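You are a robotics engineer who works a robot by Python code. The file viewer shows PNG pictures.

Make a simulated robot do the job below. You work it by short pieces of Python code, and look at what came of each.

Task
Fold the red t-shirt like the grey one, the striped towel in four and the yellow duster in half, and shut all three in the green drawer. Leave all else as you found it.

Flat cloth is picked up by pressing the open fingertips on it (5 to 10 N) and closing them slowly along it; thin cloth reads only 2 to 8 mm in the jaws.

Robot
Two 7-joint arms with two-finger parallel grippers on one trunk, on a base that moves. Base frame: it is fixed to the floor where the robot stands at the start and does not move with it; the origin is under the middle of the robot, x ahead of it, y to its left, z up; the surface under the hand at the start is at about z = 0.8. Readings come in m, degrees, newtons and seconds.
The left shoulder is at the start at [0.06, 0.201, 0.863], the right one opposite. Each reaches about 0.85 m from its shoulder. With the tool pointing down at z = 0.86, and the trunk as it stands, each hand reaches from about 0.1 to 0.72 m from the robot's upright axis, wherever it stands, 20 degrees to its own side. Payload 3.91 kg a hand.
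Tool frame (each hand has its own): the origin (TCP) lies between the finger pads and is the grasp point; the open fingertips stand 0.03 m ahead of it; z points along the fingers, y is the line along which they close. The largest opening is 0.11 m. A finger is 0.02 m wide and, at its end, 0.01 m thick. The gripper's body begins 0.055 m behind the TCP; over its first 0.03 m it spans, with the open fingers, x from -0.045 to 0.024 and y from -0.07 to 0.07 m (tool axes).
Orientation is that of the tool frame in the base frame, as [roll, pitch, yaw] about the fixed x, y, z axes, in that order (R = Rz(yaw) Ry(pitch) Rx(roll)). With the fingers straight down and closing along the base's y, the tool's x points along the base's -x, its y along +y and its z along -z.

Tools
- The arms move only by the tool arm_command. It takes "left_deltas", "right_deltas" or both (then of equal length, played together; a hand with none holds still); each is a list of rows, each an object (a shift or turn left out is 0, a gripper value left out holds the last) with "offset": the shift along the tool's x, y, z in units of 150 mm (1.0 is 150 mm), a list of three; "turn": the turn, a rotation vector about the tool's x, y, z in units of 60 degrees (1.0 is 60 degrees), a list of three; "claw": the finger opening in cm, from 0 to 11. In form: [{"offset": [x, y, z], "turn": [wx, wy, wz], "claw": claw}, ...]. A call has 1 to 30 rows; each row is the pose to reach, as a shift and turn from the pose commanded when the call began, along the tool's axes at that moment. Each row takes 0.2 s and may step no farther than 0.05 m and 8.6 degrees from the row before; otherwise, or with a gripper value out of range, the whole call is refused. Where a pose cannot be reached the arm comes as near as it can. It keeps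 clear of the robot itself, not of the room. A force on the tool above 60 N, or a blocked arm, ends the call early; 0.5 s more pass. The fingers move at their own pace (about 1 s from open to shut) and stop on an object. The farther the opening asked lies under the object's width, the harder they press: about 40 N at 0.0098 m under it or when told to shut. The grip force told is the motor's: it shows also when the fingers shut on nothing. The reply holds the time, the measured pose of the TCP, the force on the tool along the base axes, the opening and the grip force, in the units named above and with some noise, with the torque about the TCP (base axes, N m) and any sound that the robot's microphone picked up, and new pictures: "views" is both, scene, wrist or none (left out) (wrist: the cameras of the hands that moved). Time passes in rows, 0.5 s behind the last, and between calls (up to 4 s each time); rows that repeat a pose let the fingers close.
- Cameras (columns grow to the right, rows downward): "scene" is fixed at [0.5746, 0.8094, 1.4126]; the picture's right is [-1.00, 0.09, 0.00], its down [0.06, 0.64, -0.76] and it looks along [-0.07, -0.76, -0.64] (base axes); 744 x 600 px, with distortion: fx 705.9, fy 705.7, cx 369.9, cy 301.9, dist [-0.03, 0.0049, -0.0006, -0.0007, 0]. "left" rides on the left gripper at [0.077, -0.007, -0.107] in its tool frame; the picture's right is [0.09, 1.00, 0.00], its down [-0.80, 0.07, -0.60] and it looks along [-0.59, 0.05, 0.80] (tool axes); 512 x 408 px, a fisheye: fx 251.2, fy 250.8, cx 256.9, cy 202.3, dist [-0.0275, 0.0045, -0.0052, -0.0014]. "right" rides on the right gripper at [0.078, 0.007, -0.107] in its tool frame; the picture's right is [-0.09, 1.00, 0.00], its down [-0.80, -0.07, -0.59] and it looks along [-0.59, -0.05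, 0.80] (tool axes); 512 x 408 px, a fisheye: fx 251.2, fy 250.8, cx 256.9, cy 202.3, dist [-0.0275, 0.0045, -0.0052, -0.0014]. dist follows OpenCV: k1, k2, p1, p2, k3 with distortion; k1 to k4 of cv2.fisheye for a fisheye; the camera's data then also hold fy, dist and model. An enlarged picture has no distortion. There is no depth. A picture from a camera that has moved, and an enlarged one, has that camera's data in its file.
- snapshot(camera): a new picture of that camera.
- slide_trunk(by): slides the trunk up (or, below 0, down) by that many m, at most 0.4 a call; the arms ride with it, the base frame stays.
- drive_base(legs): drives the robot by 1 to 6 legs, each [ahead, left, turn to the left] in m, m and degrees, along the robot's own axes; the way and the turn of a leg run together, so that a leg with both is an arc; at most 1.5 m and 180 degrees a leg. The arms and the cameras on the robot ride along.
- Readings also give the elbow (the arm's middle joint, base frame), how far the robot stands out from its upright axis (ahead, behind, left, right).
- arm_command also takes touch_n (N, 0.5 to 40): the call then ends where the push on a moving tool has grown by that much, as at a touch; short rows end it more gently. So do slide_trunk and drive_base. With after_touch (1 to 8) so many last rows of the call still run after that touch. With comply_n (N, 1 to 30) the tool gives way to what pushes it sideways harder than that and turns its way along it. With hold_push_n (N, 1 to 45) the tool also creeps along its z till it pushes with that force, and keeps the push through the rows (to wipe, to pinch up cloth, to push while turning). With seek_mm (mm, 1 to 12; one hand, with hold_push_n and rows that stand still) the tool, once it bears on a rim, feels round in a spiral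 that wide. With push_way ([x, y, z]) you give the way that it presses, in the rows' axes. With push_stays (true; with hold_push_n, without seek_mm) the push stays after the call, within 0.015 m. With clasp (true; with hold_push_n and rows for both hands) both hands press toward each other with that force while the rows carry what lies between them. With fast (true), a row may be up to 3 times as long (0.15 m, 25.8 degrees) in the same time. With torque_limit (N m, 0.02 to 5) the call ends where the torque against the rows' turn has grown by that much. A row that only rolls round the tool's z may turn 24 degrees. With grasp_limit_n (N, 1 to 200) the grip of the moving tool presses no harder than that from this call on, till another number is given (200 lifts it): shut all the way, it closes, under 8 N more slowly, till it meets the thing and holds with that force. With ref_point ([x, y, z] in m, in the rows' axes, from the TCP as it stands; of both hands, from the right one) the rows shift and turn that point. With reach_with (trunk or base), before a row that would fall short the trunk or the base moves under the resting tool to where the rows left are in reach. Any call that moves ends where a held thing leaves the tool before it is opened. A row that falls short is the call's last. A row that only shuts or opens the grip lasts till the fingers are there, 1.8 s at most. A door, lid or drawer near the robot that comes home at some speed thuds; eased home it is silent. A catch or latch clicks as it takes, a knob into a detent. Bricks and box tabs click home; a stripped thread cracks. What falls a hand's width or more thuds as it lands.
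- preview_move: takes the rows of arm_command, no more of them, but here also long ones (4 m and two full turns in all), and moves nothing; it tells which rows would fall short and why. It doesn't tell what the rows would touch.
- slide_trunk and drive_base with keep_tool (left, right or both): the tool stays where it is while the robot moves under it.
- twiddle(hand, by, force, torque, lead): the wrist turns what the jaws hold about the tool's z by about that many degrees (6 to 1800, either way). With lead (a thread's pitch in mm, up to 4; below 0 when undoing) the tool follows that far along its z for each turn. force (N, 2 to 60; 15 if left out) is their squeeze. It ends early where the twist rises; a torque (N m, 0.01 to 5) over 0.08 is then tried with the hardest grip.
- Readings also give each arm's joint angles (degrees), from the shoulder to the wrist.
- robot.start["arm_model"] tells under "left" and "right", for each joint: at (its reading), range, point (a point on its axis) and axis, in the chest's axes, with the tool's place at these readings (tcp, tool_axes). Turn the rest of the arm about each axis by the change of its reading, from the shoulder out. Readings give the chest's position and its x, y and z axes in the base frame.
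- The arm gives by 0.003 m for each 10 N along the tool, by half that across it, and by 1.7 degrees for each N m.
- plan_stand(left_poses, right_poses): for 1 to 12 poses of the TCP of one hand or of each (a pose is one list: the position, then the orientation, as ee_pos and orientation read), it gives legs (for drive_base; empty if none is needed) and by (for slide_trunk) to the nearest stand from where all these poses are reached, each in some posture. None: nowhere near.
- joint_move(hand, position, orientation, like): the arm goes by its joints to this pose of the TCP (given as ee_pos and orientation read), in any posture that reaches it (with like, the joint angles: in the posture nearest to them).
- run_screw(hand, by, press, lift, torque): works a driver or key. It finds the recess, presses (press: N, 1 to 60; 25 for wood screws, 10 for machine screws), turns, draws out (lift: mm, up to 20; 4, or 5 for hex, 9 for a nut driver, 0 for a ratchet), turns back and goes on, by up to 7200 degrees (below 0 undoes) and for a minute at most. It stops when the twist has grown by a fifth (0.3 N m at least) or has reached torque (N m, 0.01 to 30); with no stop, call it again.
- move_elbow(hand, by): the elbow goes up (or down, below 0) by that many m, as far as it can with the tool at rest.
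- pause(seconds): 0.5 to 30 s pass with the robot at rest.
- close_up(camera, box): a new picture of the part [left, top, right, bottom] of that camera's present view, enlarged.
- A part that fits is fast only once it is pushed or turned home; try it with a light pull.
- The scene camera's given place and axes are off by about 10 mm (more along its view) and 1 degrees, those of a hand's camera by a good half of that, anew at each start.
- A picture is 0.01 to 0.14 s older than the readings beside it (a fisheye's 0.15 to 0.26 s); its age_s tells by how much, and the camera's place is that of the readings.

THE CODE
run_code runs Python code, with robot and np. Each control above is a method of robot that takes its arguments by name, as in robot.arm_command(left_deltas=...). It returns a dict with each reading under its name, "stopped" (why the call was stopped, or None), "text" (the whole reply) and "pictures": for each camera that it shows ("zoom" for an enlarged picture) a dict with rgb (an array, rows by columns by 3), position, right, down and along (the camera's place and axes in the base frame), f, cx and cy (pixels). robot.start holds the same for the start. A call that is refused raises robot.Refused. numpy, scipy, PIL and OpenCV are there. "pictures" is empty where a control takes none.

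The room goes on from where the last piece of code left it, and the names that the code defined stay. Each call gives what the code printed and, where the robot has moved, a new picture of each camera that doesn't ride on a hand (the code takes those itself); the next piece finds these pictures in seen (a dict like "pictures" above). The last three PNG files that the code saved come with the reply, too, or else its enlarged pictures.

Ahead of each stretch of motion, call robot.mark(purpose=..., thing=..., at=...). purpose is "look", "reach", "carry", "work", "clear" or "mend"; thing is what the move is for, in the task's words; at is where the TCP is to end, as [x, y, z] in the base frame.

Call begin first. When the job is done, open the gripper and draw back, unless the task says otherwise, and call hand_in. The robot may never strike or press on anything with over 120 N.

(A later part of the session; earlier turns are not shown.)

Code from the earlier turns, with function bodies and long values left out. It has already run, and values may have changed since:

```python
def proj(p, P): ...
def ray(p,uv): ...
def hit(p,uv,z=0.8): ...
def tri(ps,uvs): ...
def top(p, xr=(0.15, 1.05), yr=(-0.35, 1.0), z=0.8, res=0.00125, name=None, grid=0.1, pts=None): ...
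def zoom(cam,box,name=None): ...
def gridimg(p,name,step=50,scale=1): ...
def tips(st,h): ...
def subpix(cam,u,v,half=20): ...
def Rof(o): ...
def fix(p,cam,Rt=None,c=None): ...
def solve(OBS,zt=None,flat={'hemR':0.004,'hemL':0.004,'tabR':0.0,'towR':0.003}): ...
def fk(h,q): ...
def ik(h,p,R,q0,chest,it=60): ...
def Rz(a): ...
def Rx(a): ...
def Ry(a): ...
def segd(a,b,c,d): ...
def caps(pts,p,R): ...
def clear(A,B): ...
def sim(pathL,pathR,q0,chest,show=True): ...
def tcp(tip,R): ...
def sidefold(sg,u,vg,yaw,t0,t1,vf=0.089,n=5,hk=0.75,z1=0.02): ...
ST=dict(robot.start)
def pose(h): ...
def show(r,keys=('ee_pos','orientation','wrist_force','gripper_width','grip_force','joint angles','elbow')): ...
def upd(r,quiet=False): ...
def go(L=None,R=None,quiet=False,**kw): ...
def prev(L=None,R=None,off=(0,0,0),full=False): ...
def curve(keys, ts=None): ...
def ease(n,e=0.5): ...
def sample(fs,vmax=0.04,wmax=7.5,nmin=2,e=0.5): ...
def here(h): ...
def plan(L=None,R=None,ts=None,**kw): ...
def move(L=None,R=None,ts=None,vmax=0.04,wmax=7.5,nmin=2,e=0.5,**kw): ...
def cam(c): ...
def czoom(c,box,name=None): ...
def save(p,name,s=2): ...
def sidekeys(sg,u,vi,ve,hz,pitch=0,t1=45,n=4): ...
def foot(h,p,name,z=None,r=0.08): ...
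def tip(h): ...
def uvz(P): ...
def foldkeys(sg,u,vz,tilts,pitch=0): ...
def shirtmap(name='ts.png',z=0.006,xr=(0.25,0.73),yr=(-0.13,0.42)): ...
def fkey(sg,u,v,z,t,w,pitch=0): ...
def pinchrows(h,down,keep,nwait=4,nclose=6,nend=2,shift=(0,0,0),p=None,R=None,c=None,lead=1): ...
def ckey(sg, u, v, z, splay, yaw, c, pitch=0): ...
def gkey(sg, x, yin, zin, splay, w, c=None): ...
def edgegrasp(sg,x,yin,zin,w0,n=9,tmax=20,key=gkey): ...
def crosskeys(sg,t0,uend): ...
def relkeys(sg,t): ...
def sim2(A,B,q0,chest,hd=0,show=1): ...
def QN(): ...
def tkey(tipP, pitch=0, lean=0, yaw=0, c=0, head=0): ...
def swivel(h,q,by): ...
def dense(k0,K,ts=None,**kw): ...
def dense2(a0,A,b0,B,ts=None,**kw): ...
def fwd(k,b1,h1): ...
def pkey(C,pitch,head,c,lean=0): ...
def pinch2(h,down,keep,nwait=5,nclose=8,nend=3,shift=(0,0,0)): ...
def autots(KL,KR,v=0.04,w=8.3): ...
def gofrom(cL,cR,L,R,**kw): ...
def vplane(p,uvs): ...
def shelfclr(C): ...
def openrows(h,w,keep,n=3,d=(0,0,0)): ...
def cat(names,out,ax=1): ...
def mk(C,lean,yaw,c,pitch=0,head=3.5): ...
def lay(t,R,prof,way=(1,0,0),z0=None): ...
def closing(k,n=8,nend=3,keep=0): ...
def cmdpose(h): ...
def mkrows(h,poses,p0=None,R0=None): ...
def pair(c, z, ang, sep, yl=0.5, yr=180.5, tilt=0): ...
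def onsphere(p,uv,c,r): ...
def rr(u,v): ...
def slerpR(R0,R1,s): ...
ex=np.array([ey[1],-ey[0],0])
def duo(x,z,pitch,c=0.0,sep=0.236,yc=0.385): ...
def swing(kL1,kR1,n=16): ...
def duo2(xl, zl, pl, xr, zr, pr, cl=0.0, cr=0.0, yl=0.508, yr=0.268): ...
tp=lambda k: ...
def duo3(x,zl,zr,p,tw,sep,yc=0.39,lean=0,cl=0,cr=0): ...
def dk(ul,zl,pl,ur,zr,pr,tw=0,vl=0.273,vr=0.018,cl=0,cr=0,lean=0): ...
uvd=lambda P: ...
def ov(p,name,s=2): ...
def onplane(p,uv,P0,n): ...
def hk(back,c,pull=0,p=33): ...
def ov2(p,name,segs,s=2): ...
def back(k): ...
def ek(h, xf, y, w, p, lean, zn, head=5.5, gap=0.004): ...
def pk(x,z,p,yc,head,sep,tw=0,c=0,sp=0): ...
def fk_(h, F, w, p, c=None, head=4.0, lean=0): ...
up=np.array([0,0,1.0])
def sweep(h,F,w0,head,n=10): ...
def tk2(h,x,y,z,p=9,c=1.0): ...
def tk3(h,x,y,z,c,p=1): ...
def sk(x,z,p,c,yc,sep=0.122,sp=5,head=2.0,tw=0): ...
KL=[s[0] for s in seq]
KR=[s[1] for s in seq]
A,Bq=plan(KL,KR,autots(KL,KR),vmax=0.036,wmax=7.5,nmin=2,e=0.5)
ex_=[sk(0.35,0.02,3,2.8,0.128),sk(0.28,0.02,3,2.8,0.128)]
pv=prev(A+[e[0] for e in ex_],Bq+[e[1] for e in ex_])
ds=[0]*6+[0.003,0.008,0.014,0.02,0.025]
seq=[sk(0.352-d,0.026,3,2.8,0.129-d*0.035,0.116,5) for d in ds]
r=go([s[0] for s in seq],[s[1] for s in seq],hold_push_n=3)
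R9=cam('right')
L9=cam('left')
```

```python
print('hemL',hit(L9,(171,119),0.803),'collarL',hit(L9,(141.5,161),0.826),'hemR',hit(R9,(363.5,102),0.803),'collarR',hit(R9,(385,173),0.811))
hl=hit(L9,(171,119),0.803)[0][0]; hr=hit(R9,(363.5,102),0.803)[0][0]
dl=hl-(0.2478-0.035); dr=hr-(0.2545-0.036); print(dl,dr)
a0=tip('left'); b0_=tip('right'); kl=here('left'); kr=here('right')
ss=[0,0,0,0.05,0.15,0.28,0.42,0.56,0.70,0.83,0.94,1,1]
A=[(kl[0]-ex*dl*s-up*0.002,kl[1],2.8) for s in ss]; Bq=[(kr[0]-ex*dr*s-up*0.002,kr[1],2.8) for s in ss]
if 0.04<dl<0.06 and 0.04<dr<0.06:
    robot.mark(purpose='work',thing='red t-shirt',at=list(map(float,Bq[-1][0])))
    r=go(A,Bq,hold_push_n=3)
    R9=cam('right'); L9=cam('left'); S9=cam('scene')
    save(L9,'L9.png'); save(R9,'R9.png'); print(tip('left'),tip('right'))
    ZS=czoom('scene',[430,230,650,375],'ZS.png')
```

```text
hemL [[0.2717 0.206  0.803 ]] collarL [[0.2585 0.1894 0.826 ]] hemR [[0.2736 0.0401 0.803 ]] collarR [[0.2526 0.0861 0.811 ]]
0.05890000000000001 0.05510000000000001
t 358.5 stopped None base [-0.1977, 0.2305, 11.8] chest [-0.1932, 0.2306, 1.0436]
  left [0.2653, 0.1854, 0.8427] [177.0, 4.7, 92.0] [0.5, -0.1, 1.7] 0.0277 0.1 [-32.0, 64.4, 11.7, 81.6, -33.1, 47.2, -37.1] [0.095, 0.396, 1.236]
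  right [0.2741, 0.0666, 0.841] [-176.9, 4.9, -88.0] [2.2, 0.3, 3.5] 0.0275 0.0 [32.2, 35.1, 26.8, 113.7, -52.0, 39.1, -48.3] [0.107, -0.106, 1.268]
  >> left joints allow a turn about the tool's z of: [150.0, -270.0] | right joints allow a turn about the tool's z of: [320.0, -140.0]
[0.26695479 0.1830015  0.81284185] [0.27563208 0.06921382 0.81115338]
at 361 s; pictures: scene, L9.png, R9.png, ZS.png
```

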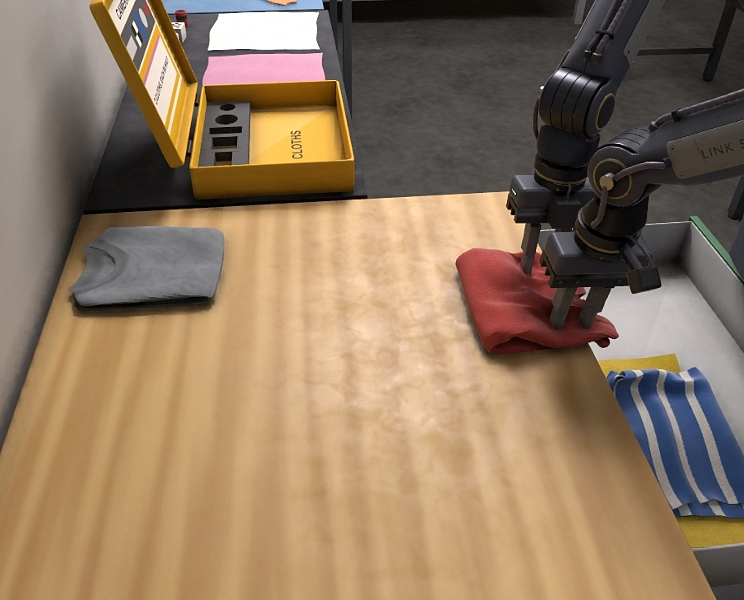

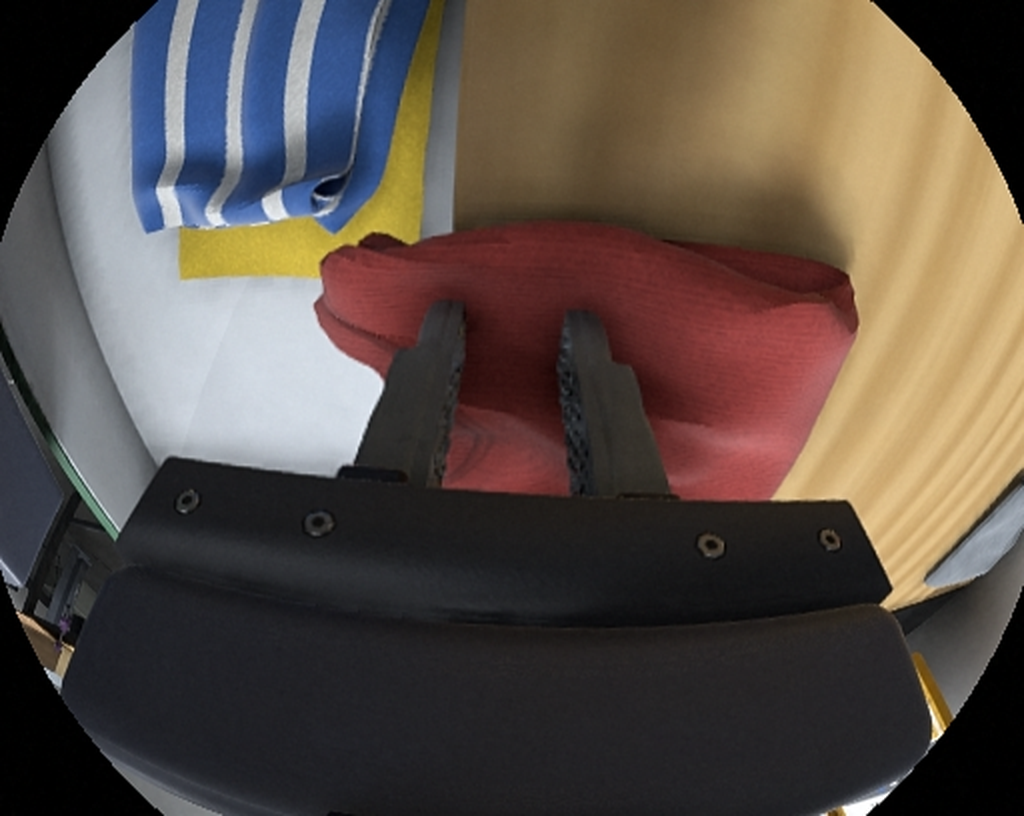

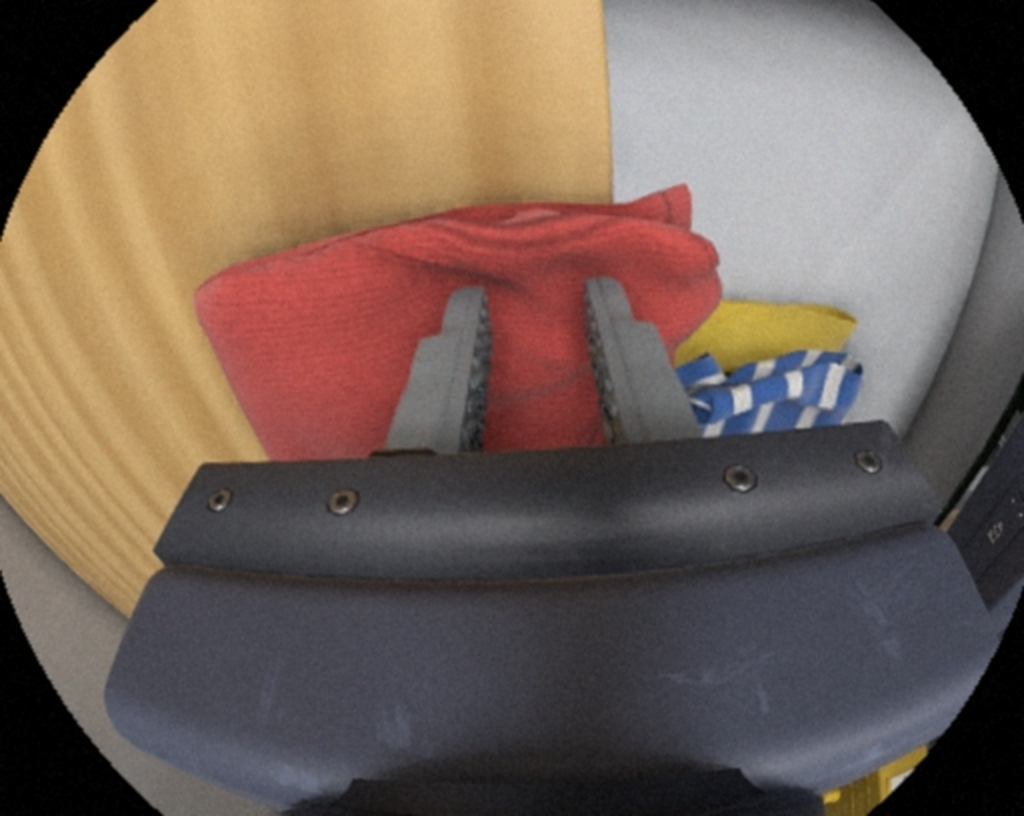

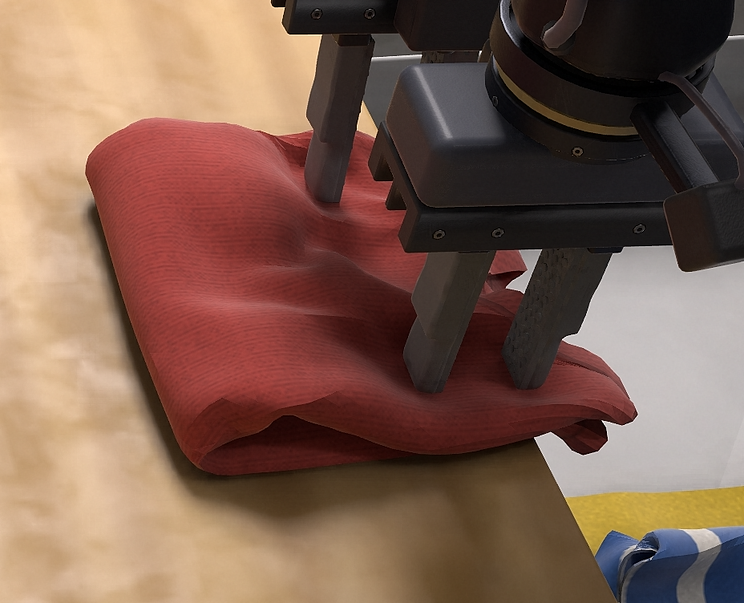

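```python
print('hemL',tri([L9,ZS],[(180,122),(600,450)]))
b0=np.array([-0.1977,0.2305,0]); h0=11.8
def at_new(k,b1,h1):
    Rm=Rz(h1-h0); return (Rm@(k[0]-b0)+b1,Rm@k[1],k[2])
def from_new(k,b1,h1):
    Rm=Rz(h0-h1); return (Rm@(k[0]-b1)+b0,Rm@k[1],k[2])
for b1,h1 in [(np.array([-0.44,0.10,0]),2.0),(np.array([-0.47,0.11,0]),2.0)]:
    pre=sk(0.15,0.115,42,5.5,0.12,0.15,8)
    seq=[sk(0.17,0.025,55,6,0.125,0.125,8),sk(0.23,0.0,58,6,0.125,0.125,8),sk(0.24,0.01,58,0,0.125,0.125,8),sk(0.27,0.10,35,0,0.12,0.125,8),sk(0.27,0.185,20,0,0.10,0.125,8),sk(0.2,0.16,20,0,0.05,0.125,8),sk(0.2,0.05,20,0,0.03,0.125,8),sk(0.13,-0.02,22,0,0.03,0.125,8),sk(0.07,-0.085,15,0,0.03,0.125,8)]
    KL=[from_new(pre[0],b1,h1)]; KR=[from_new(pre[1],b1,h1)]
    A,Bq=plan(KL,KR,None,vmax=0.04,wmax=7.5,nmin=2,e=0.5)
    q=sim2(A,Bq,QN(),ST['chest position'],h0,0)
    A2,B2=dense2(pre[0],[s[0] for s in seq],pre[1],[s[1] for s in seq],None,vmax=0.04,wmax=7.5,nmin=2,e=0.5)
    q=sim2(A2,B2,q,b1+[0.002,0,1.043],h1,5)
    print(prev(KL+[from_new(s[0],b1,h1) for s in seq],KR+[from_new(s[1],b1,h1) for s in seq]))
```

```text
hemL (array([0.2134, 0.1937, 0.778 ]), [0.0003, 0.0003])
  worst arm-arm 0.045 shelf 0.157 ik 0.000
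L [-52  54 -51 108 -53 -16 -14] 0.0 [-0.21  0.17  1.3 ] R [  -2   43   17  108 -117   28   19] 0.0 [-0.14 -0.17  1.28] clr 0.088 (2, 2) shelf 0.317
L [-55  85 -61 107 -18 -40 -24] 0.0 [-0.19  0.06  1.17] R [   6   61   22  107 -155   47   42] 0.0 [-0.07 -0.18  1.18] clr 0.064 (1, 1) shelf 0.317
L [-48  90 -61  94 -16 -36 -24] 0.0 [-0.15  0.07  1.13] R [   7   68   21   93 -159   42   41] 0.0 [-0.06 -0.17  1.15] clr 0.068 (2, 2) shelf 0.317
L [ -6  56  11  75 -64  25 -37] 0.0 [-0.11  0.35  1.23] R [ -4  56  13  75 -66  26 -37] 0.0 [-0.09 -0.14  1.23] clr 0.068 (2, 2) shelf 0.271
L [ -8  58  27  53 -45  63 -56] 0.0 [-0.1   0.34  1.23] R [  2  52  30  59 -45  62 -63] 0.0 [-0.1  -0.17  1.23] clr 0.068 (2, 2) shelf 0.285
L [-11  63  20  69 -52  46 -40] 0.0 [-0.09  0.31  1.21] R [ 12  52  25  80 -50  41 -58] 0.0 [-0.11 -0.22  1.22] clr 0.068 (2, 2) shelf 0.306
L [-17  63   6  90 -66  25 -15] 0.0 [-0.1   0.28  1.22] R [  6  51   8 100 -67  17 -35] 0.0 [-0.11 -0.19  1.23] clr 0.068 (2, 2) shelf 0.317
L [-18  67   3  94 -68  20 -10] 0.0 [-0.09  0.27  1.2 ] R [  3  56   1 104 -70  12 -28] 0.0 [-0.09 -0.17  1.21] clr 0.068 (2, 2) shelf 0.317
  worst arm-arm 0.064 shelf 0.259 ik 0.000
every row is in reach
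  worst arm-arm 0.045 shelf 0.169 ik 0.000
L [-45  54 -42 101 -57  -9 -14] 0.0 [-0.22  0.21  1.3 ] R [  -1   44   15  102 -112   25   11] 0.0 [-0.16 -0.16  1.27] clr 0.088 (2, 2) shelf 0.307
L [-53  85 -61 100 -20 -35 -22] 0.0 [-0.21  0.08  1.16] R [   9   62   23  101 -154   42   38] 0.0 [-0.1  -0.18  1.18] clr 0.068 (2, 2) shelf 0.307
L [-46  90 -61  86 -18 -31 -21] 0.0 [-0.17  0.09  1.12] R [   9   70   22   87 -158   37   37] 0.0 [-0.09 -0.16  1.14] clr 0.068 (2, 2) shelf 0.307
L [ -5  62  15  65 -61  30 -43] 0.0 [-0.12  0.35  1.2 ] R [ -1  60  18  67 -63  30 -45] 0.0 [-0.11 -0.13  1.2 ] clr 0.068 (2, 2) shelf 0.267
L [-11  65  28  40 -46  68 -61] 0.0 [-0.12  0.32  1.2 ] R [  2  57  32  49 -46  66 -68] 0.0 [-0.12 -0.15  1.21] clr 0.068 (2, 2) shelf 0.301
L [-11  68  23  59 -52  50 -45] 0.0 [-0.11  0.31  1.18] R [ 14  56  28  72 -50  45 -63] 0.0 [-0.13 -0.21  1.2 ] clr 0.068 (2, 2) shelf 0.307
L [-15  66  11  82 -63  30 -22] 0.0 [-0.12  0.3   1.2 ] R [ 12  54  14  93 -63  23 -44] 0.0 [-0.13 -0.2   1.21] clr 0.068 (2, 2) shelf 0.307
L [-15  70   8  86 -64  26 -18] 0.0 [-0.11  0.29  1.18] R [ 11  58   9  98 -66  19 -39] 0.0 [-0.12 -0.19  1.19] clr 0.068 (2, 2) shelf 0.307
  worst arm-arm 0.068 shelf 0.264 ik 0.000
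every row is in reach
at 366 s; pictures: scene
```

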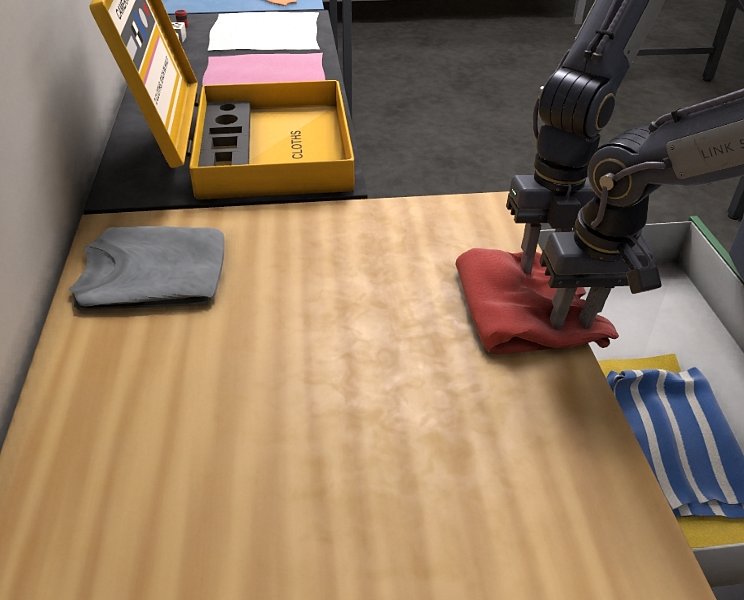

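```python
b1=np.array([-0.46,0.115,0]); h1=2.0
pre=sk(0.14,0.095,42,8.6,0.12,0.14,7)
kl=here('left'); kr=here('right')
KL=[(kl[0]+[0.0,0,0.035],kl[1],2.8),from_new(pre[0],b1,h1)]; KR=[(kr[0]+[0,0,0.035],kr[1],2.8),from_new(pre[1],b1,h1)]
A,Bq=plan(KL,KR,[0,0.25,1],vmax=0.035,wmax=7.5,nmin=2,e=0.5)
print(len(A),[np.round(tp(b),3) for b in Bq],[round(b[2],1) for b in Bq])
q=sim2(A,Bq,QN(),ST['chest position'],h0,4); pv=prev(A,Bq); print(pv)
if 'every row' in pv:
    robot.mark(purpose='clear',thing='red t-shirt',at=list(map(float,KR[-1][0])))
    r=go(A,Bq)
    if not r['stopped']:
        d=Rz(-(h0+h1)/2)@(b1-b0)
        robot.mark(purpose='reach',thing='red t-shirt',at=list(map(float,pre[1][0])))
        r=upd(robot.drive_base(legs=[[float(d[0]),float(d[1]),h1-h0]]))
        R9=cam('right'); L9=cam('left'); S9=cam('scene')
        save(R9,'R9.png'); save(L9,'L9.png'); ZS=czoom('scene',[430,230,650,375],'ZS.png')
```

```text
14 [array([0.276, 0.069, 0.818]), array([0.276, 0.069, 0.827]), array([0.276, 0.069, 0.837]), array([0.276, 0.069, 0.845]), array([0.279, 0.072, 0.852]), array([0.286, 0.081, 0.86 ]), array([0.297, 0.096, 0.867]), array([0.311, 0.116, 0.873]), array([0.327, 0.141, 0.879]), array([0.345, 0.169, 0.884]), array([0.363, 0.198, 0.888]), array([0.38 , 0.225, 0.89 ]), array([0.395, 0.249, 0.892]), array([0.407, 0.269, 0.893])] [2.8, 2.8, 2.8, 2.8, 3.4, 4.0, 4.7, 5.4, 6.1, 6.7, 7.3, 7.8, 8.3, 8.6]
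L [-32  64  12  82 -33  48 -37] 0.0 [0.1  0.4  1.24] R [ 32  35  28 113 -51  40 -49] 0.0 [ 0.1  -0.11  1.27] clr 0.042 (2, 2) shelf 0.181
L [-34  59  11  85 -34  47 -35] 0.0 [0.08 0.4  1.26] R [ 33  29  31 115 -49  40 -51] 0.0 [ 0.08 -0.11  1.29] clr 0.043 (2, 2) shelf 0.181
L [-39  49  -4  99 -49  28 -21] 0.0 [0.03 0.41 1.31] R [ 18  28  23 118 -72  25 -27] 0.0 [ 0.09 -0.07  1.31] clr 0.056 (2, 2) shelf 0.181
L [-48  51 -38 105 -66  -2  -3] 0.0 [0.02 0.37 1.31] R [   2   40   18  109 -107   26    8] 0.0 [ 0.14 -0.01  1.28] clr 0.075 (2, 2) shelf 0.181
L [-51  55 -47 105 -63 -10  -4] 0.0 [0.02 0.34 1.3 ] R [   1   43   19  106 -111   28   11] 0.0 [0.15 0.01 1.28] clr 0.078 (2, 2) shelf 0.179
  worst arm-arm 0.042 shelf 0.179 ik 0.000
every row is in reach
t 374.8 stopped None base [-0.1978, 0.2305, 11.8] chest [-0.1931, 0.2312, 1.0429]
  left [0.3577, 0.4053, 0.9135] [138.0, 5.5, 97.1] [0.0, 0.3, 0.6] 0.0863 0.0 [-50.0, 53.9, -44.8, 104.4, -61.3, -8.9, -6.3] [0.019, 0.352, 1.302]
  right [0.3875, 0.2621, 0.9146] [-137.8, 5.1, -73.4] [1.2, 0.1, -0.2] 0.0857 0.0 [2.4, 42.5, 20.3, 106.8, -111.3, 29.0, 10.8] [0.149, 0.003, 1.274]
  >> left joints allow a turn about the tool's z of: [220.0, -340.0] | right joints allow a turn about the tool's z of: [220.0, -250.0]
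t 377.2 stopped None base [-0.452, 0.1131, 2.3] chest [-0.4527, 0.1135, 1.0429]
  left [0.1197, 0.1933, 0.9145] [137.6, 5.4, 87.5] [0.2, -0.1, 0.7] 0.0863 0.1 [-50.8, 54.5, -46.1, 104.6, -60.2, -9.8, -6.6] [-0.224, 0.193, 1.301]
  right [0.1247, 0.0467, 0.9148] [-137.8, 5.1, -83.0] [0.8, 0.1, -0.7] 0.0857 0.0 [2.4, 42.5, 20.3, 106.9, -111.3, 29.0, 10.8] [-0.154, -0.169, 1.274]
at 377 s; pictures: scene, R9.png, L9.png, ZS.png
```

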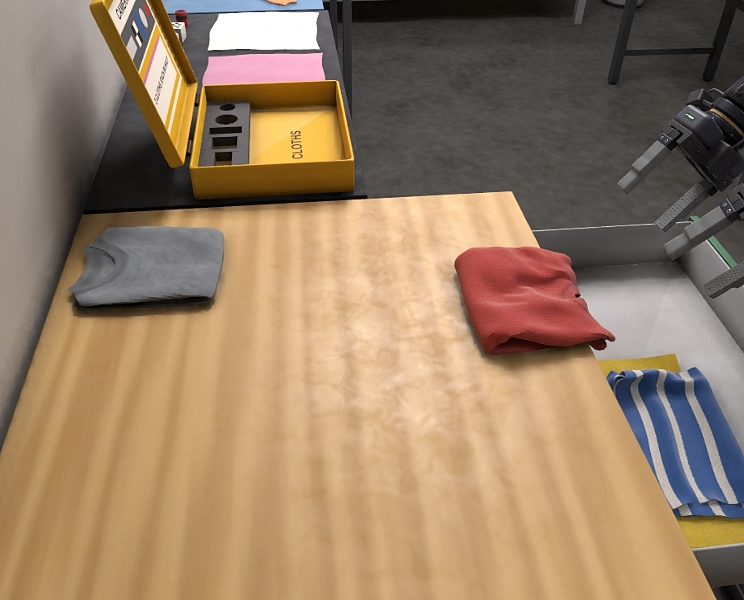

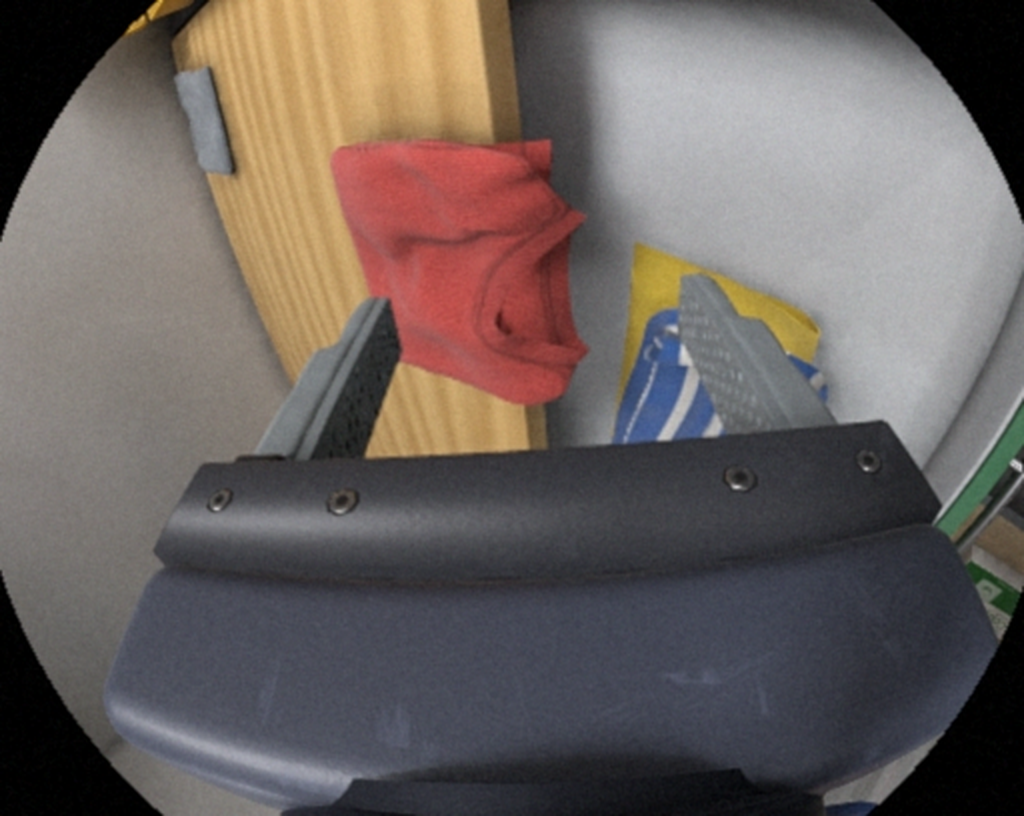

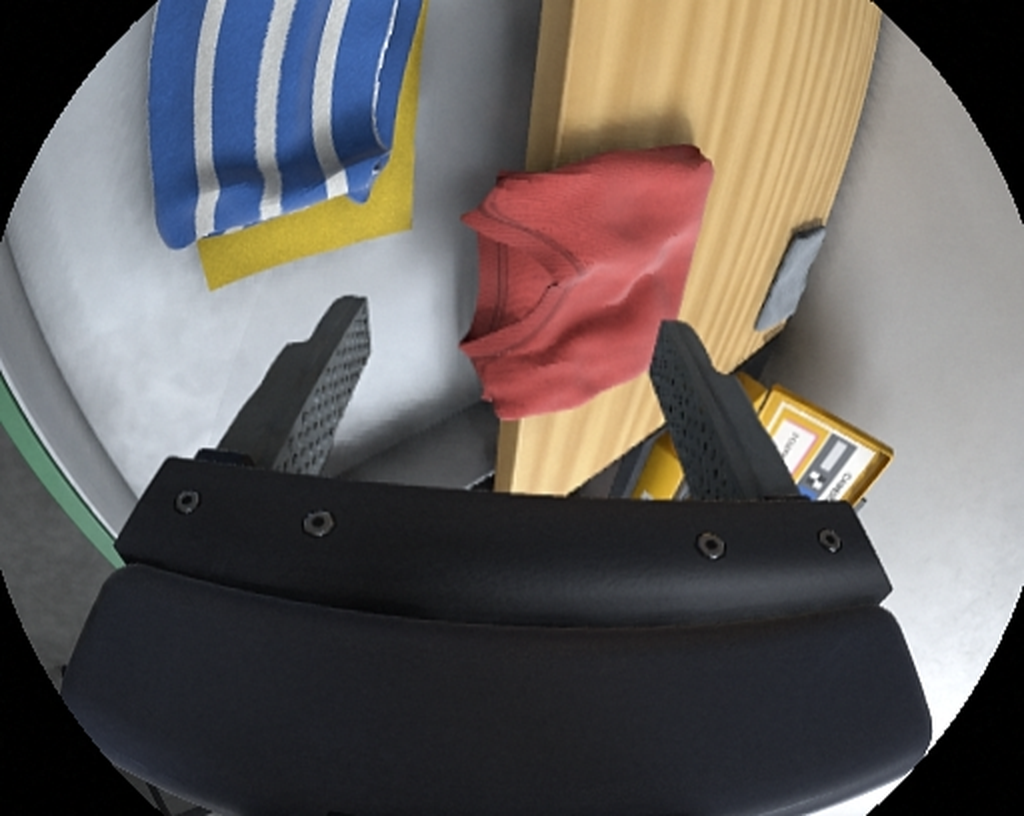

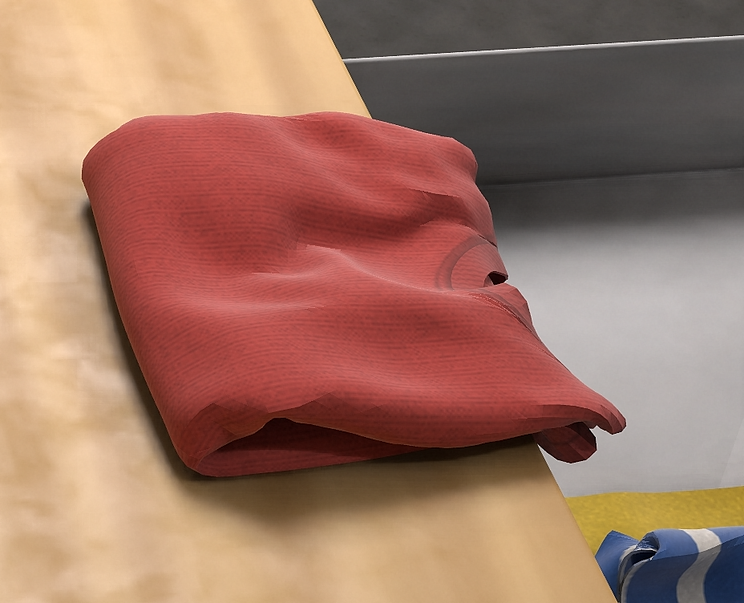

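```python
ZR=czoom('right',[200,55,340,215],'ZR.png'); ZL=czoom('left',[200,65,340,225],'ZL.png'); cat(['ZL.png','ZR.png'],'c.png')
print('collarR',tri([R9,L9],[(293,108),(229.5,173)]),'collarL',tri([R9,L9],[(295,175),(230,108)]))
print('hemL',tri([L9,ZS],[(248,90),(590,455)]),'shL',tri([L9,ZS],[(245,97),(622,428)]))
print('hemR',[hit(R9,(275,70),z)[0] for z in (0.77,0.78,0.79)])
print('edge',hit(R9,(244,50),0.799),hit(L9,(280,70),0.799),hit(L9,(258,225),0.799))
Z6=czoom('scene',[570,310,630,365],'Z6.png')
```

```text
collarR (array([0.2137, 0.0817, 0.7713]), [0.0008, 0.0008]) collarL (array([0.2066, 0.1738, 0.7739]), [0.0008, 0.0008])
hemL (array([0.2206, 0.1977, 0.7829]), [0.0025, 0.0025]) shL (array([0.2093, 0.1942, 0.7927]), [0.0024, 0.0024])
hemR [array([0.2374, 0.0407, 0.77  ]), array([0.2293, 0.0372, 0.78  ]), array([0.2213, 0.0338, 0.79  ])]
edge [[0.2531 0.0131 0.799 ]] [[0.2494 0.2205 0.799 ]] [[ 0.2551 -0.0195  0.799 ]]
at 377 s; pictures: c.png, Z6.png
```

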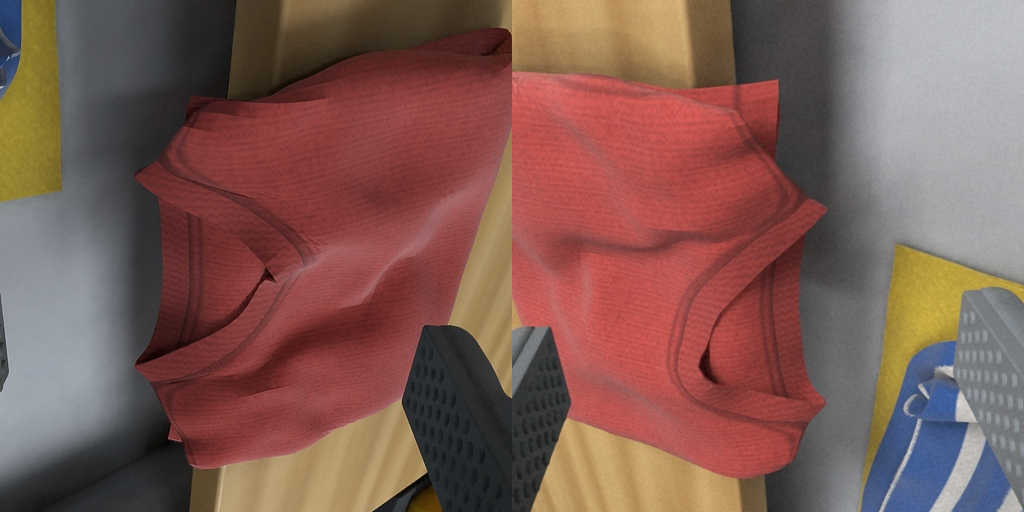

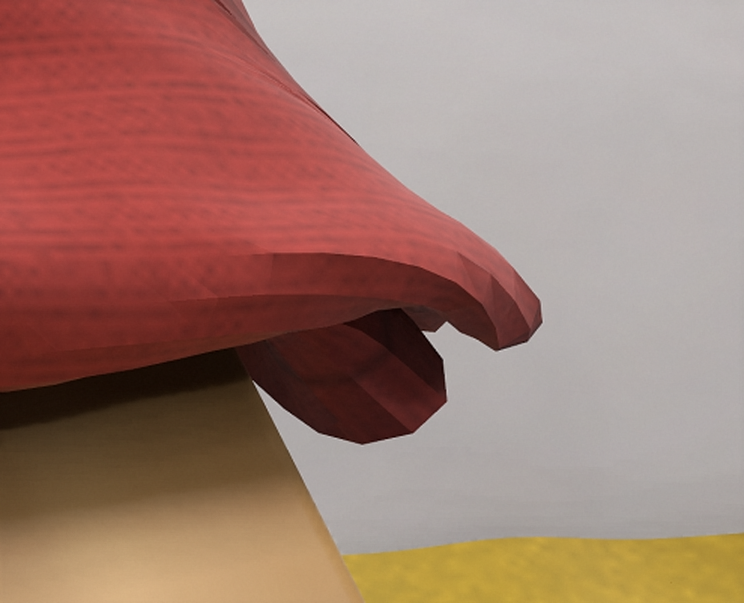

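```python
EL,YL,ER,YR=0.2480,0.186,0.2520,0.059
def ck(dx,z,w,p=65,c=None,sp=7):
    out=[]
    for h,e_,y,sg in(('left',EL,YL,-1),('right',ER,YR,1)):
        R=tkey([0,0,0],p,sg*sp,sg*90,0,head=2)[1]; u=R[:,1]*(-sg)
        T=np.array([e_,y,z])+ex*dx+u*w/2
        out.append((tcp(T,R),R,w*100 if c is None else c))
    return out
seq=[ck(-0.095,0.792,0.10,60),ck(-0.045,0.766,0.10,65),ck(0.008,0.742,0.10,65)]
KL=[s[0] for s in seq]; KR=[s[1] for s in seq]
A,Bq=plan(KL,KR,[0,0.42,0.68,1],vmax=0.022,wmax=6,nmin=2,e=0.6)
lo=lambda k,sg:tp(k)-k[1][:,1]*(-sg)*k[2]/200
print(len(A),[np.round(lo(a,-1),3)[[0,2]] for a in A])
q=sim2(A,Bq,QN(),ST['chest position'],2.3,4); pv=prev(A,Bq); print(pv)
if 'every row' in pv:
    robot.mark(purpose='reach',thing='red t-shirt',at=list(map(float,KR[-1][0])))
    r=go(A,Bq)
    R9=cam('right'); L9=cam('left'); S9=cam('scene')
    save(R9,'R9.png'); save(L9,'L9.png'); ZS=czoom('scene',[480,230,700,400],'ZS.png')
```

```text
13 [array([0.11 , 0.855]), array([0.114, 0.844]), array([0.121, 0.83 ]), array([0.131, 0.816]), array([0.143, 0.802]), array([0.157, 0.788]), array([0.176, 0.778]), array([0.197, 0.769]), array([0.213, 0.761]), array([0.228, 0.754]), array([0.24 , 0.749]), array([0.249, 0.745]), array([0.256, 0.742])]
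L [-54  60 -52 105 -54 -16  -8] 0.0 [-0.22  0.16  1.28] R [   3   45   21  107 -118   31   17] 0.0 [-0.15 -0.17  1.27] clr 0.076 (2, 2) shelf 0.304
L [-60  87 -65 105 -20 -36 -17] 0.0 [-0.22  0.06  1.16] R [  11   59   26  107 -154   47   38] 0.0 [-0.1  -0.19  1.19] clr 0.061 (1, 1) shelf 0.304
L [-53 101 -69  90  -4 -37 -19] 0.0 [-0.19  0.05  1.08] R [   9   67   21   92 -161   45   42] 0.028 [-0.07 -0.2   1.11] clr 0.054 (1, 1) shelf 0.304
L [-46 103 -70  78  -5 -32 -20] 0.0 [-0.16  0.08  1.06] R [   7   72   17   80 -161   38   42] 0.03 [-0.07 -0.18  1.09] clr 0.065 (2, 2) shelf 0.304
  worst arm-arm 0.052 shelf 0.304 ik 0.031
right hand would fall short: row 8, 9, 10, 11, 12, 13 (row 8: joint 5 at its end (1 is at the shoulder); short by 0.021 m and 2.0 degrees; another posture of the arm reaches the last pose; with reach_with the robot looks for a place from which the rows are in reach)
at 377 s; pictures: scene
```

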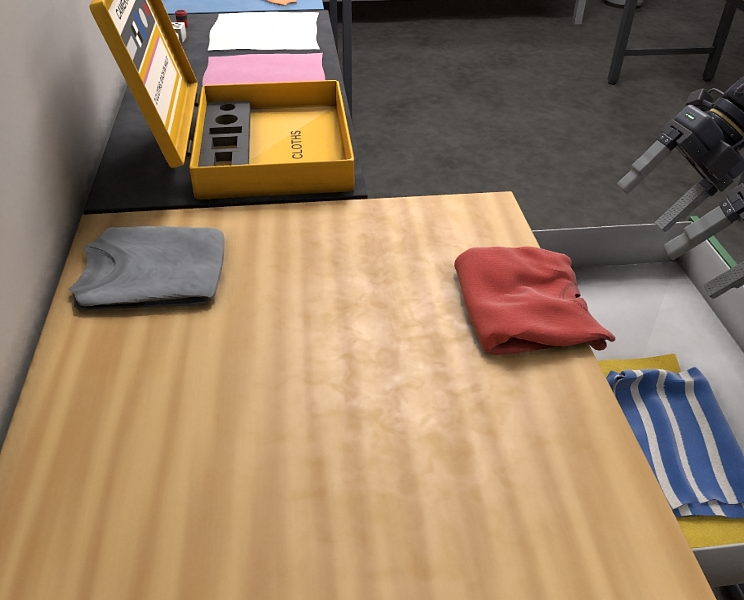

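```python
def ck(dx,z,w,p=65,c=None):
    out=[]
    for h,e_,y,sg,sp in(('left',EL,YL,-1,SPL),('right',ER,YR,1,SPR)):
        R=tkey([0,0,0],p,sg*sp,sg*90,0,head=2)[1]; u=R[:,1]*(-sg)
        T=np.array([e_,y,z])+ex*dx+u*w/2
        out.append((tcp(T,R),R,w*100 if c is None else c))
    return out
for SPL,SPR in [(10,0),(12,-3),(14,-5),(4,0)]:
    seq=[ck(-0.095,0.792,0.10,58),ck(-0.045,0.766,0.10,64),ck(0.008,0.742,0.10,64)]
    KL=[s[0] for s in seq]; KR=[s[1] for s in seq]
    A,Bq=plan(KL,KR,[0,0.42,0.68,1],vmax=0.022,wmax=6,nmin=2,e=0.6)
    fin=[ck(-0.006,0.784,0.06,64),ck(-0.002,0.809,0.008,64)]
    print(SPL,SPR); q=sim2(A+[f[0] for f in fin],Bq+[f[1] for f in fin],QN(),ST['chest position'],2.3,7); print(prev(A+[f[0] for f in fin],Bq+[f[1] for f in fin])[:200])
```

```text
10 0
L [-54  59 -52 105 -54 -16  -8] 0.0 [-0.22  0.16  1.29] R [   3   45   21  107 -117   31   16] 0.0 [-0.15 -0.17  1.27] clr 0.075 (2, 2) shelf 0.304
L [-52  96 -66  94  -9 -41 -22] 0.0 [-0.19  0.06  1.1 ] R [   5   69   20   95 -157   54   41] 0.0 [-0.07 -0.14  1.15] clr 0.042 (1, 1) shelf 0.304
L [-49  96 -66  88 -10 -39 -21] 0.0 [-0.17  0.08  1.1 ] R [   5   71   20   89 -156   50   39] 0.0 [-0.07 -0.14  1.14] clr 0.046 (1, 1) shelf 0.304
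  worst arm-arm 0.042 shelf 0.304 ik 0.000
every row is in reach
12 -3
L [-54  59 -52 105 -54 -16  -8] 0.0 [-0.22  0.16  1.29] R [   2   45   21  107 -117   32   16] 0.0 [-0.14 -0.17  1.27] clr 0.075 (2, 2) shelf 0.304
L [-51  94 -64  94 -10 -44 -23] 0.0 [-0.18  0.07  1.11] R [   2   69   18   94 -152   56   41] 0.0 [-0.07 -0.13  1.15] clr 0.038 (1, 1) shelf 0.304
L [-47  94 -65  88 -11 -41 -23] 0.0 [-0.16  0.08  1.1 ] R [   2   71   18   88 -152   52   39] 0.0 [-0.06 -0.12  1.14] clr 0.042 (1, 1) shelf 0.304
  worst arm-arm 0.038 shelf 0.304 ik 0.000
every row is in reach
14 -5
L [-53  59 -52 105 -55 -16  -8] 0.0 [-0.22  0.16  1.29] R [   2   45   21  107 -117   32   16] 0.0 [-0.14 -0.17  1.27] clr 0.075 (2, 2) shelf 0.304
L [-49  92 -63  94 -12 -46 -25] 0.0 [-0.17  0.08  1.12] R [   0   69   17   93 -150   58   40] 0.0 [-0.07 -0.12  1.15] clr 0.038 (1, 1) shelf 0.304
L [-45  93 -64  88 -13 -43 -24] 0.0 [-0.16  0.09  1.11] R [   0   71   17   87 -150   54   39] 0.0 [-0.06 -0.11  1.14] clr 0.041 (1, 1) shelf 0.304
  worst arm-arm 0.037 shelf 0.304 ik 0.000
every row is in reach
4 0
L [-54  60 -52 105 -54 -15  -8] 0.0 [-0.22  0.16  1.29] R [   3   45   21  107 -117   31   16] 0.0 [-0.15 -0.17  1.27] clr 0.073 (2, 2) shelf 0.304
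L [-57 100 -69  93  -7 -33 -15] 0.0 [-0.21  0.04  1.08] R [   5   69   20   95 -157   54   41] 0.0 [-0.07 -0.14  1.15] clr 0.023 (1, 1) shelf 0.304
L [-53 101 -70  87  -8 -30 -16] 0.0 [-0.19  0.05  1.08] R [   5   71   20   89 -156   50   39] 0.0 [-0.07 -0.14  1.14] clr 0.026 (1, 1) shelf 0.304
  worst arm-arm 0.022 shelf 0.304 ik 0.000
every row is in reach
at 377 s; pictures: scene
```

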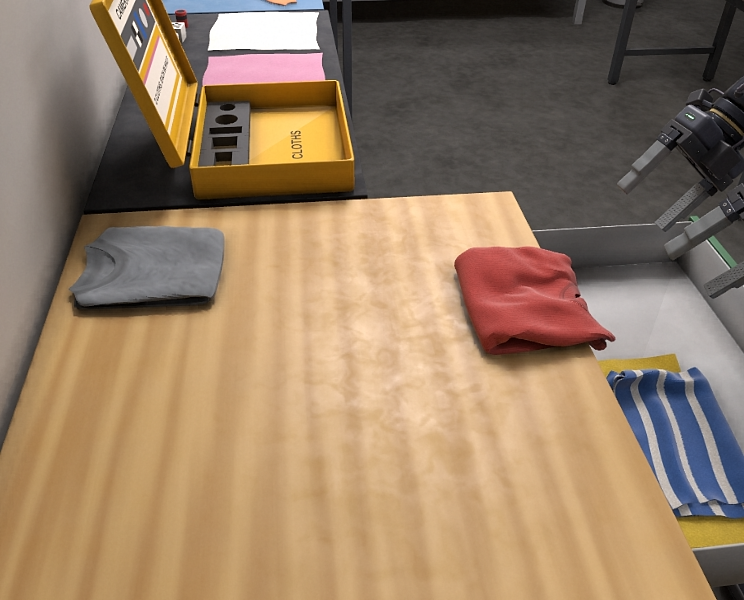

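```python
SPL,SPR=11,-1
seq=[ck(-0.095,0.792,0.10,58),ck(-0.045,0.766,0.10,64),ck(0.007,0.742,0.10,64)]
KL=[s[0] for s in seq]; KR=[s[1] for s in seq]
A,Bq=plan(KL,KR,[0,0.42,0.68,1],vmax=0.02,wmax=6,nmin=2,e=0.6)
pv=prev(A,Bq); print(pv)
if 'every row' in pv:
    robot.mark(purpose='reach',thing='red t-shirt',at=list(map(float,KR[-1][0])))
    r=go(A,Bq)
    R9=cam('right'); L9=cam('left'); S9=cam('scene')
    save(R9,'R9.png'); save(L9,'L9.png'); ZS=czoom('scene',[480,230,700,400],'ZS.png')
    print(lo(here('left'),-1),lo(here('right'),1))
```

```text
every row is in reach
t 380.5 stopped None base [-0.452, 0.1131, 2.3] chest [-0.452, 0.1136, 1.0434]
  left [0.25, 0.1919, 0.7995] [115.7, 4.7, 82.1] [0.0, 0.0, 0.9] 0.0993 0.1 [-42.9, 97.9, -64.9, 78.8, -9.3, -36.3, -23.6] [-0.149, 0.099, 1.078]
  right [0.2541, 0.0599, 0.8002] [-116.0, -0.6, -88.9] [0.8, 0.4, -0.4] 0.0995 0.1 [4.2, 75.6, 18.1, 79.8, -156.4, 47.2, 38.7] [-0.058, -0.121, 1.115]
  >> left joints allow a turn about the tool's z of: [180.0, -360.0] | right joints allow a turn about the tool's z of: [160.0, -110.0]
[0.25464468 0.18645227 0.74163162] [0.25915601 0.05938865 0.74211235]
at 380 s; pictures: scene, R9.png, L9.png, ZS.png
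```

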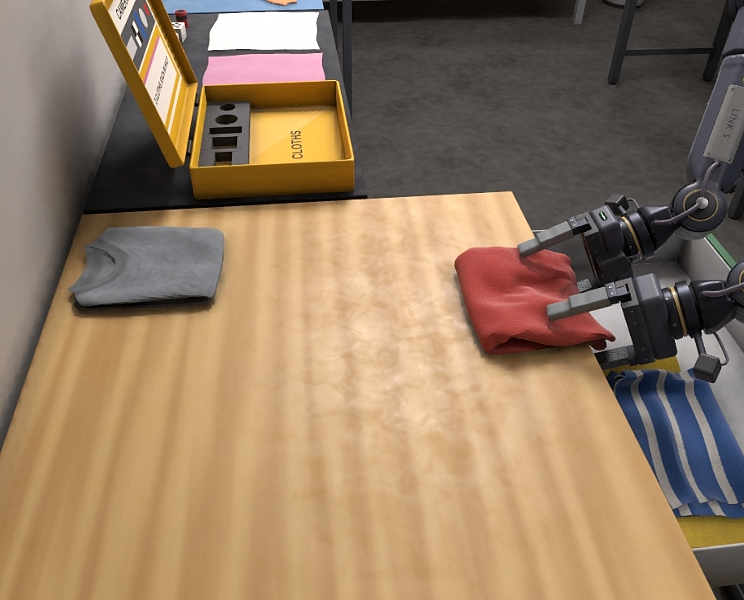

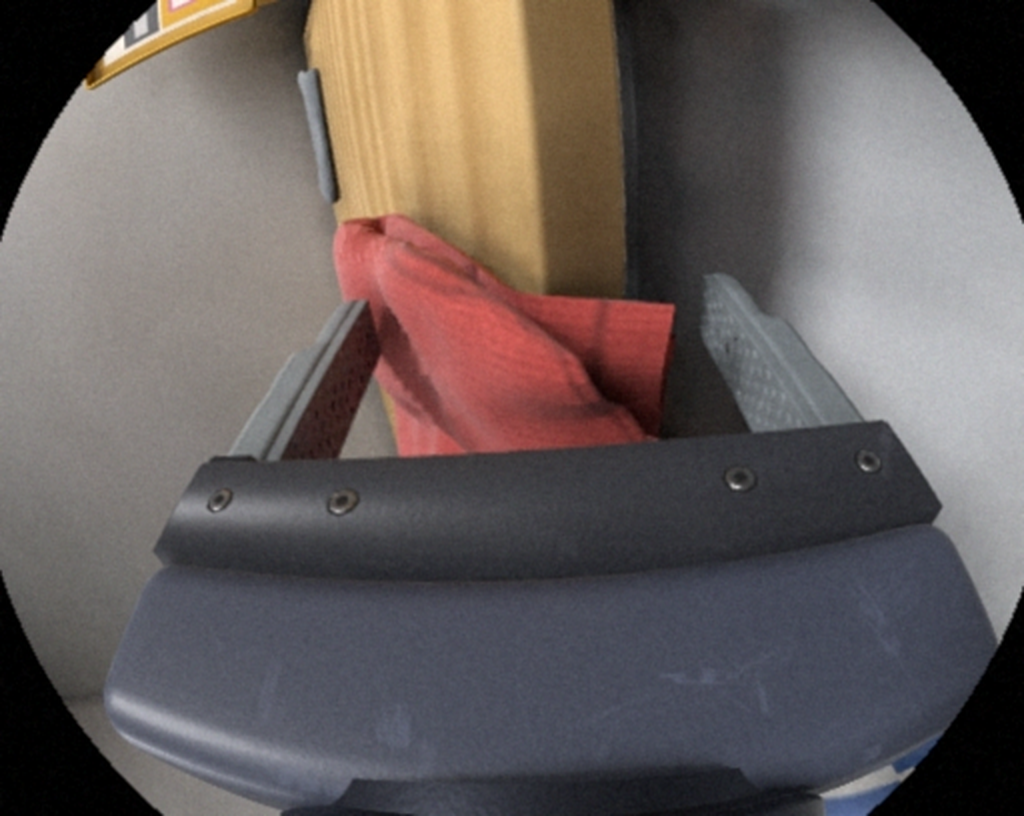

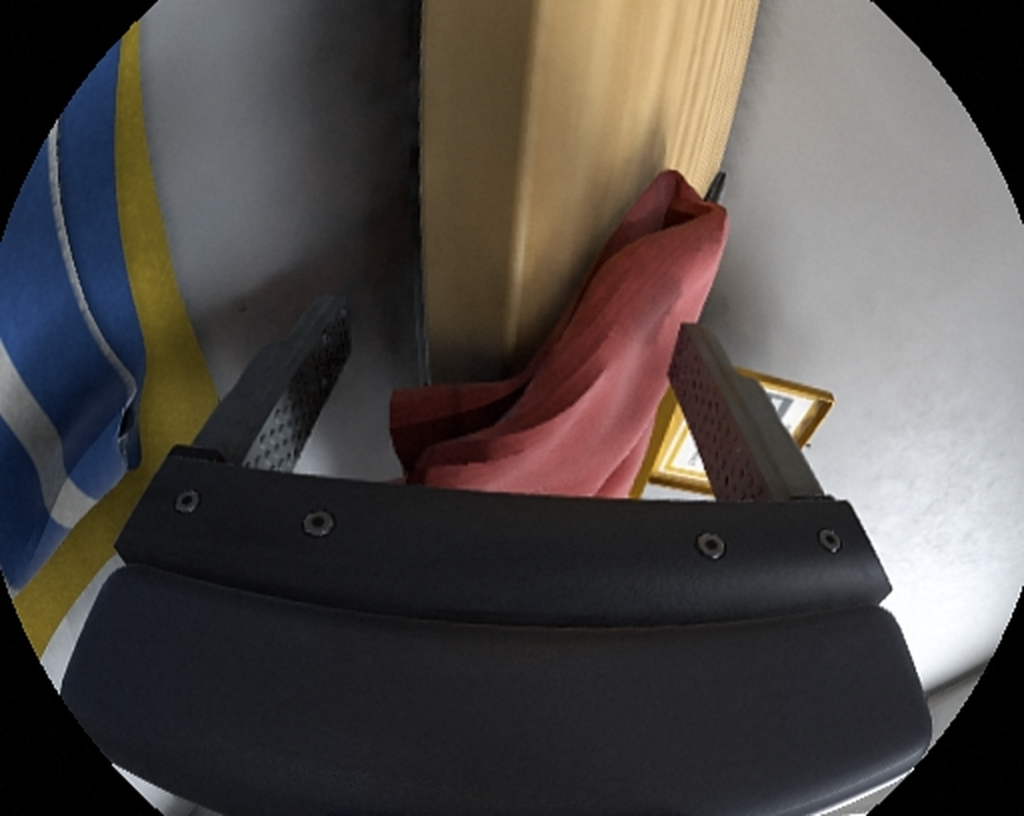

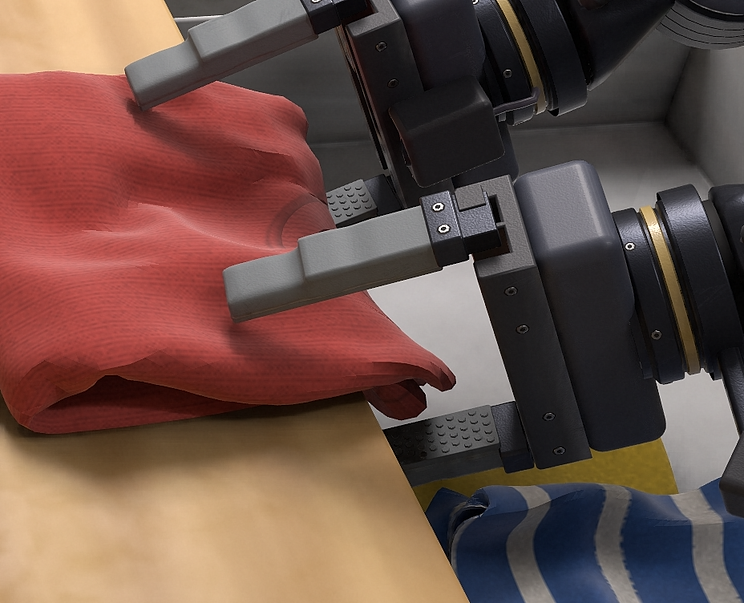

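```python
tl=hit(L9,(260,130),0.798)[0]; tr=hit(R9,(271,110),0.798)[0]; print(tl,tr)
print(onplane(L9,(212,130),tl,ex),onplane(R9,(312,110),tr,ex))
YL,YR=0.183,0.061
path=[(0.006,0.748,0.097),(0.003,0.756,0.091),(-0.003,0.763,0.084),(-0.006,0.771,0.076),(-0.0065,0.780,0.066),(-0.006,0.789,0.055),(-0.006,0.796,0.044),(-0.005,0.801,0.034),(-0.004,0.805,0.025),(-0.003,0.808,0.017),(-0.002,0.810,0.010)]
seq=[ck(dx,z,w,64) for dx,z,w in path]+[ck(-0.002,0.811,0.008,64,c=0)]*4
A=[s[0] for s in seq]; Bq=[s[1] for s in seq]
pv=prev(A,Bq); print(pv)
ok=abs(tl[0]+0.035*(tl[1]-0.186)-EL)<0.004 and abs(tr[0]+0.035*(tr[1]-0.059)-ER)<0.004
print(tl[0]+0.035*(tl[1]-0.186),tr[0]+0.035*(tr[1]-0.059),ok)
if 'every row' in pv and ok:
    r=go(A,Bq,grasp_limit_n=35)
    R9=cam('right'); L9=cam('left'); S9=cam('scene')
    ZL=czoom('left',[170,70,380,250],'ZL.png'); ZR=czoom('right',[150,50,360,230],'ZR.png'); cat(['ZL.png','ZR.png'],'c.png'); ZS=czoom('scene',[440,230,660,400],'ZS.png')
```

```text
[0.2495 0.2282 0.798 ] [0.2554 0.0236 0.798 ]
[0.24976951 0.22048226 0.77432159] [0.25527735 0.02711235 0.77638462]
every row is in reach
0.250977 0.254161 True
t 383.9 stopped stopped in row 11 (left hand): the held thing left the tool; the commanded pose is now the measured one base [-0.452, 0.1131, 2.3] chest [-0.4521, 0.1136, 1.0432]
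  left [0.2216, 0.1877, 0.8282] [115.4, 4.8, 82.1] [0.4, 0.1, 0.8] 0.0099 9.9 [-48.6, 94.6, -65.2, 87.9, -10.3, -39.2, -22.8] [-0.17, 0.081, 1.105]
  right [0.2251, 0.0601, 0.8272] [-116.1, -0.3, -88.7] [0.4, 0.5, -0.3] 0.0105 1.9 [3.9, 69.9, 19.1, 88.8, -154.9, 50.8, 39.5] [-0.067, -0.131, 1.145]
  >> left joints allow a turn about the tool's z of: [180.0, -360.0] | right joints allow a turn about the tool's z of: [160.0, -110.0] | stopped in row 11 (left hand): the held thing left the tool; the commanded pose is now the measured one
at 385 s; pictures: scene, c.png, ZS.png
```

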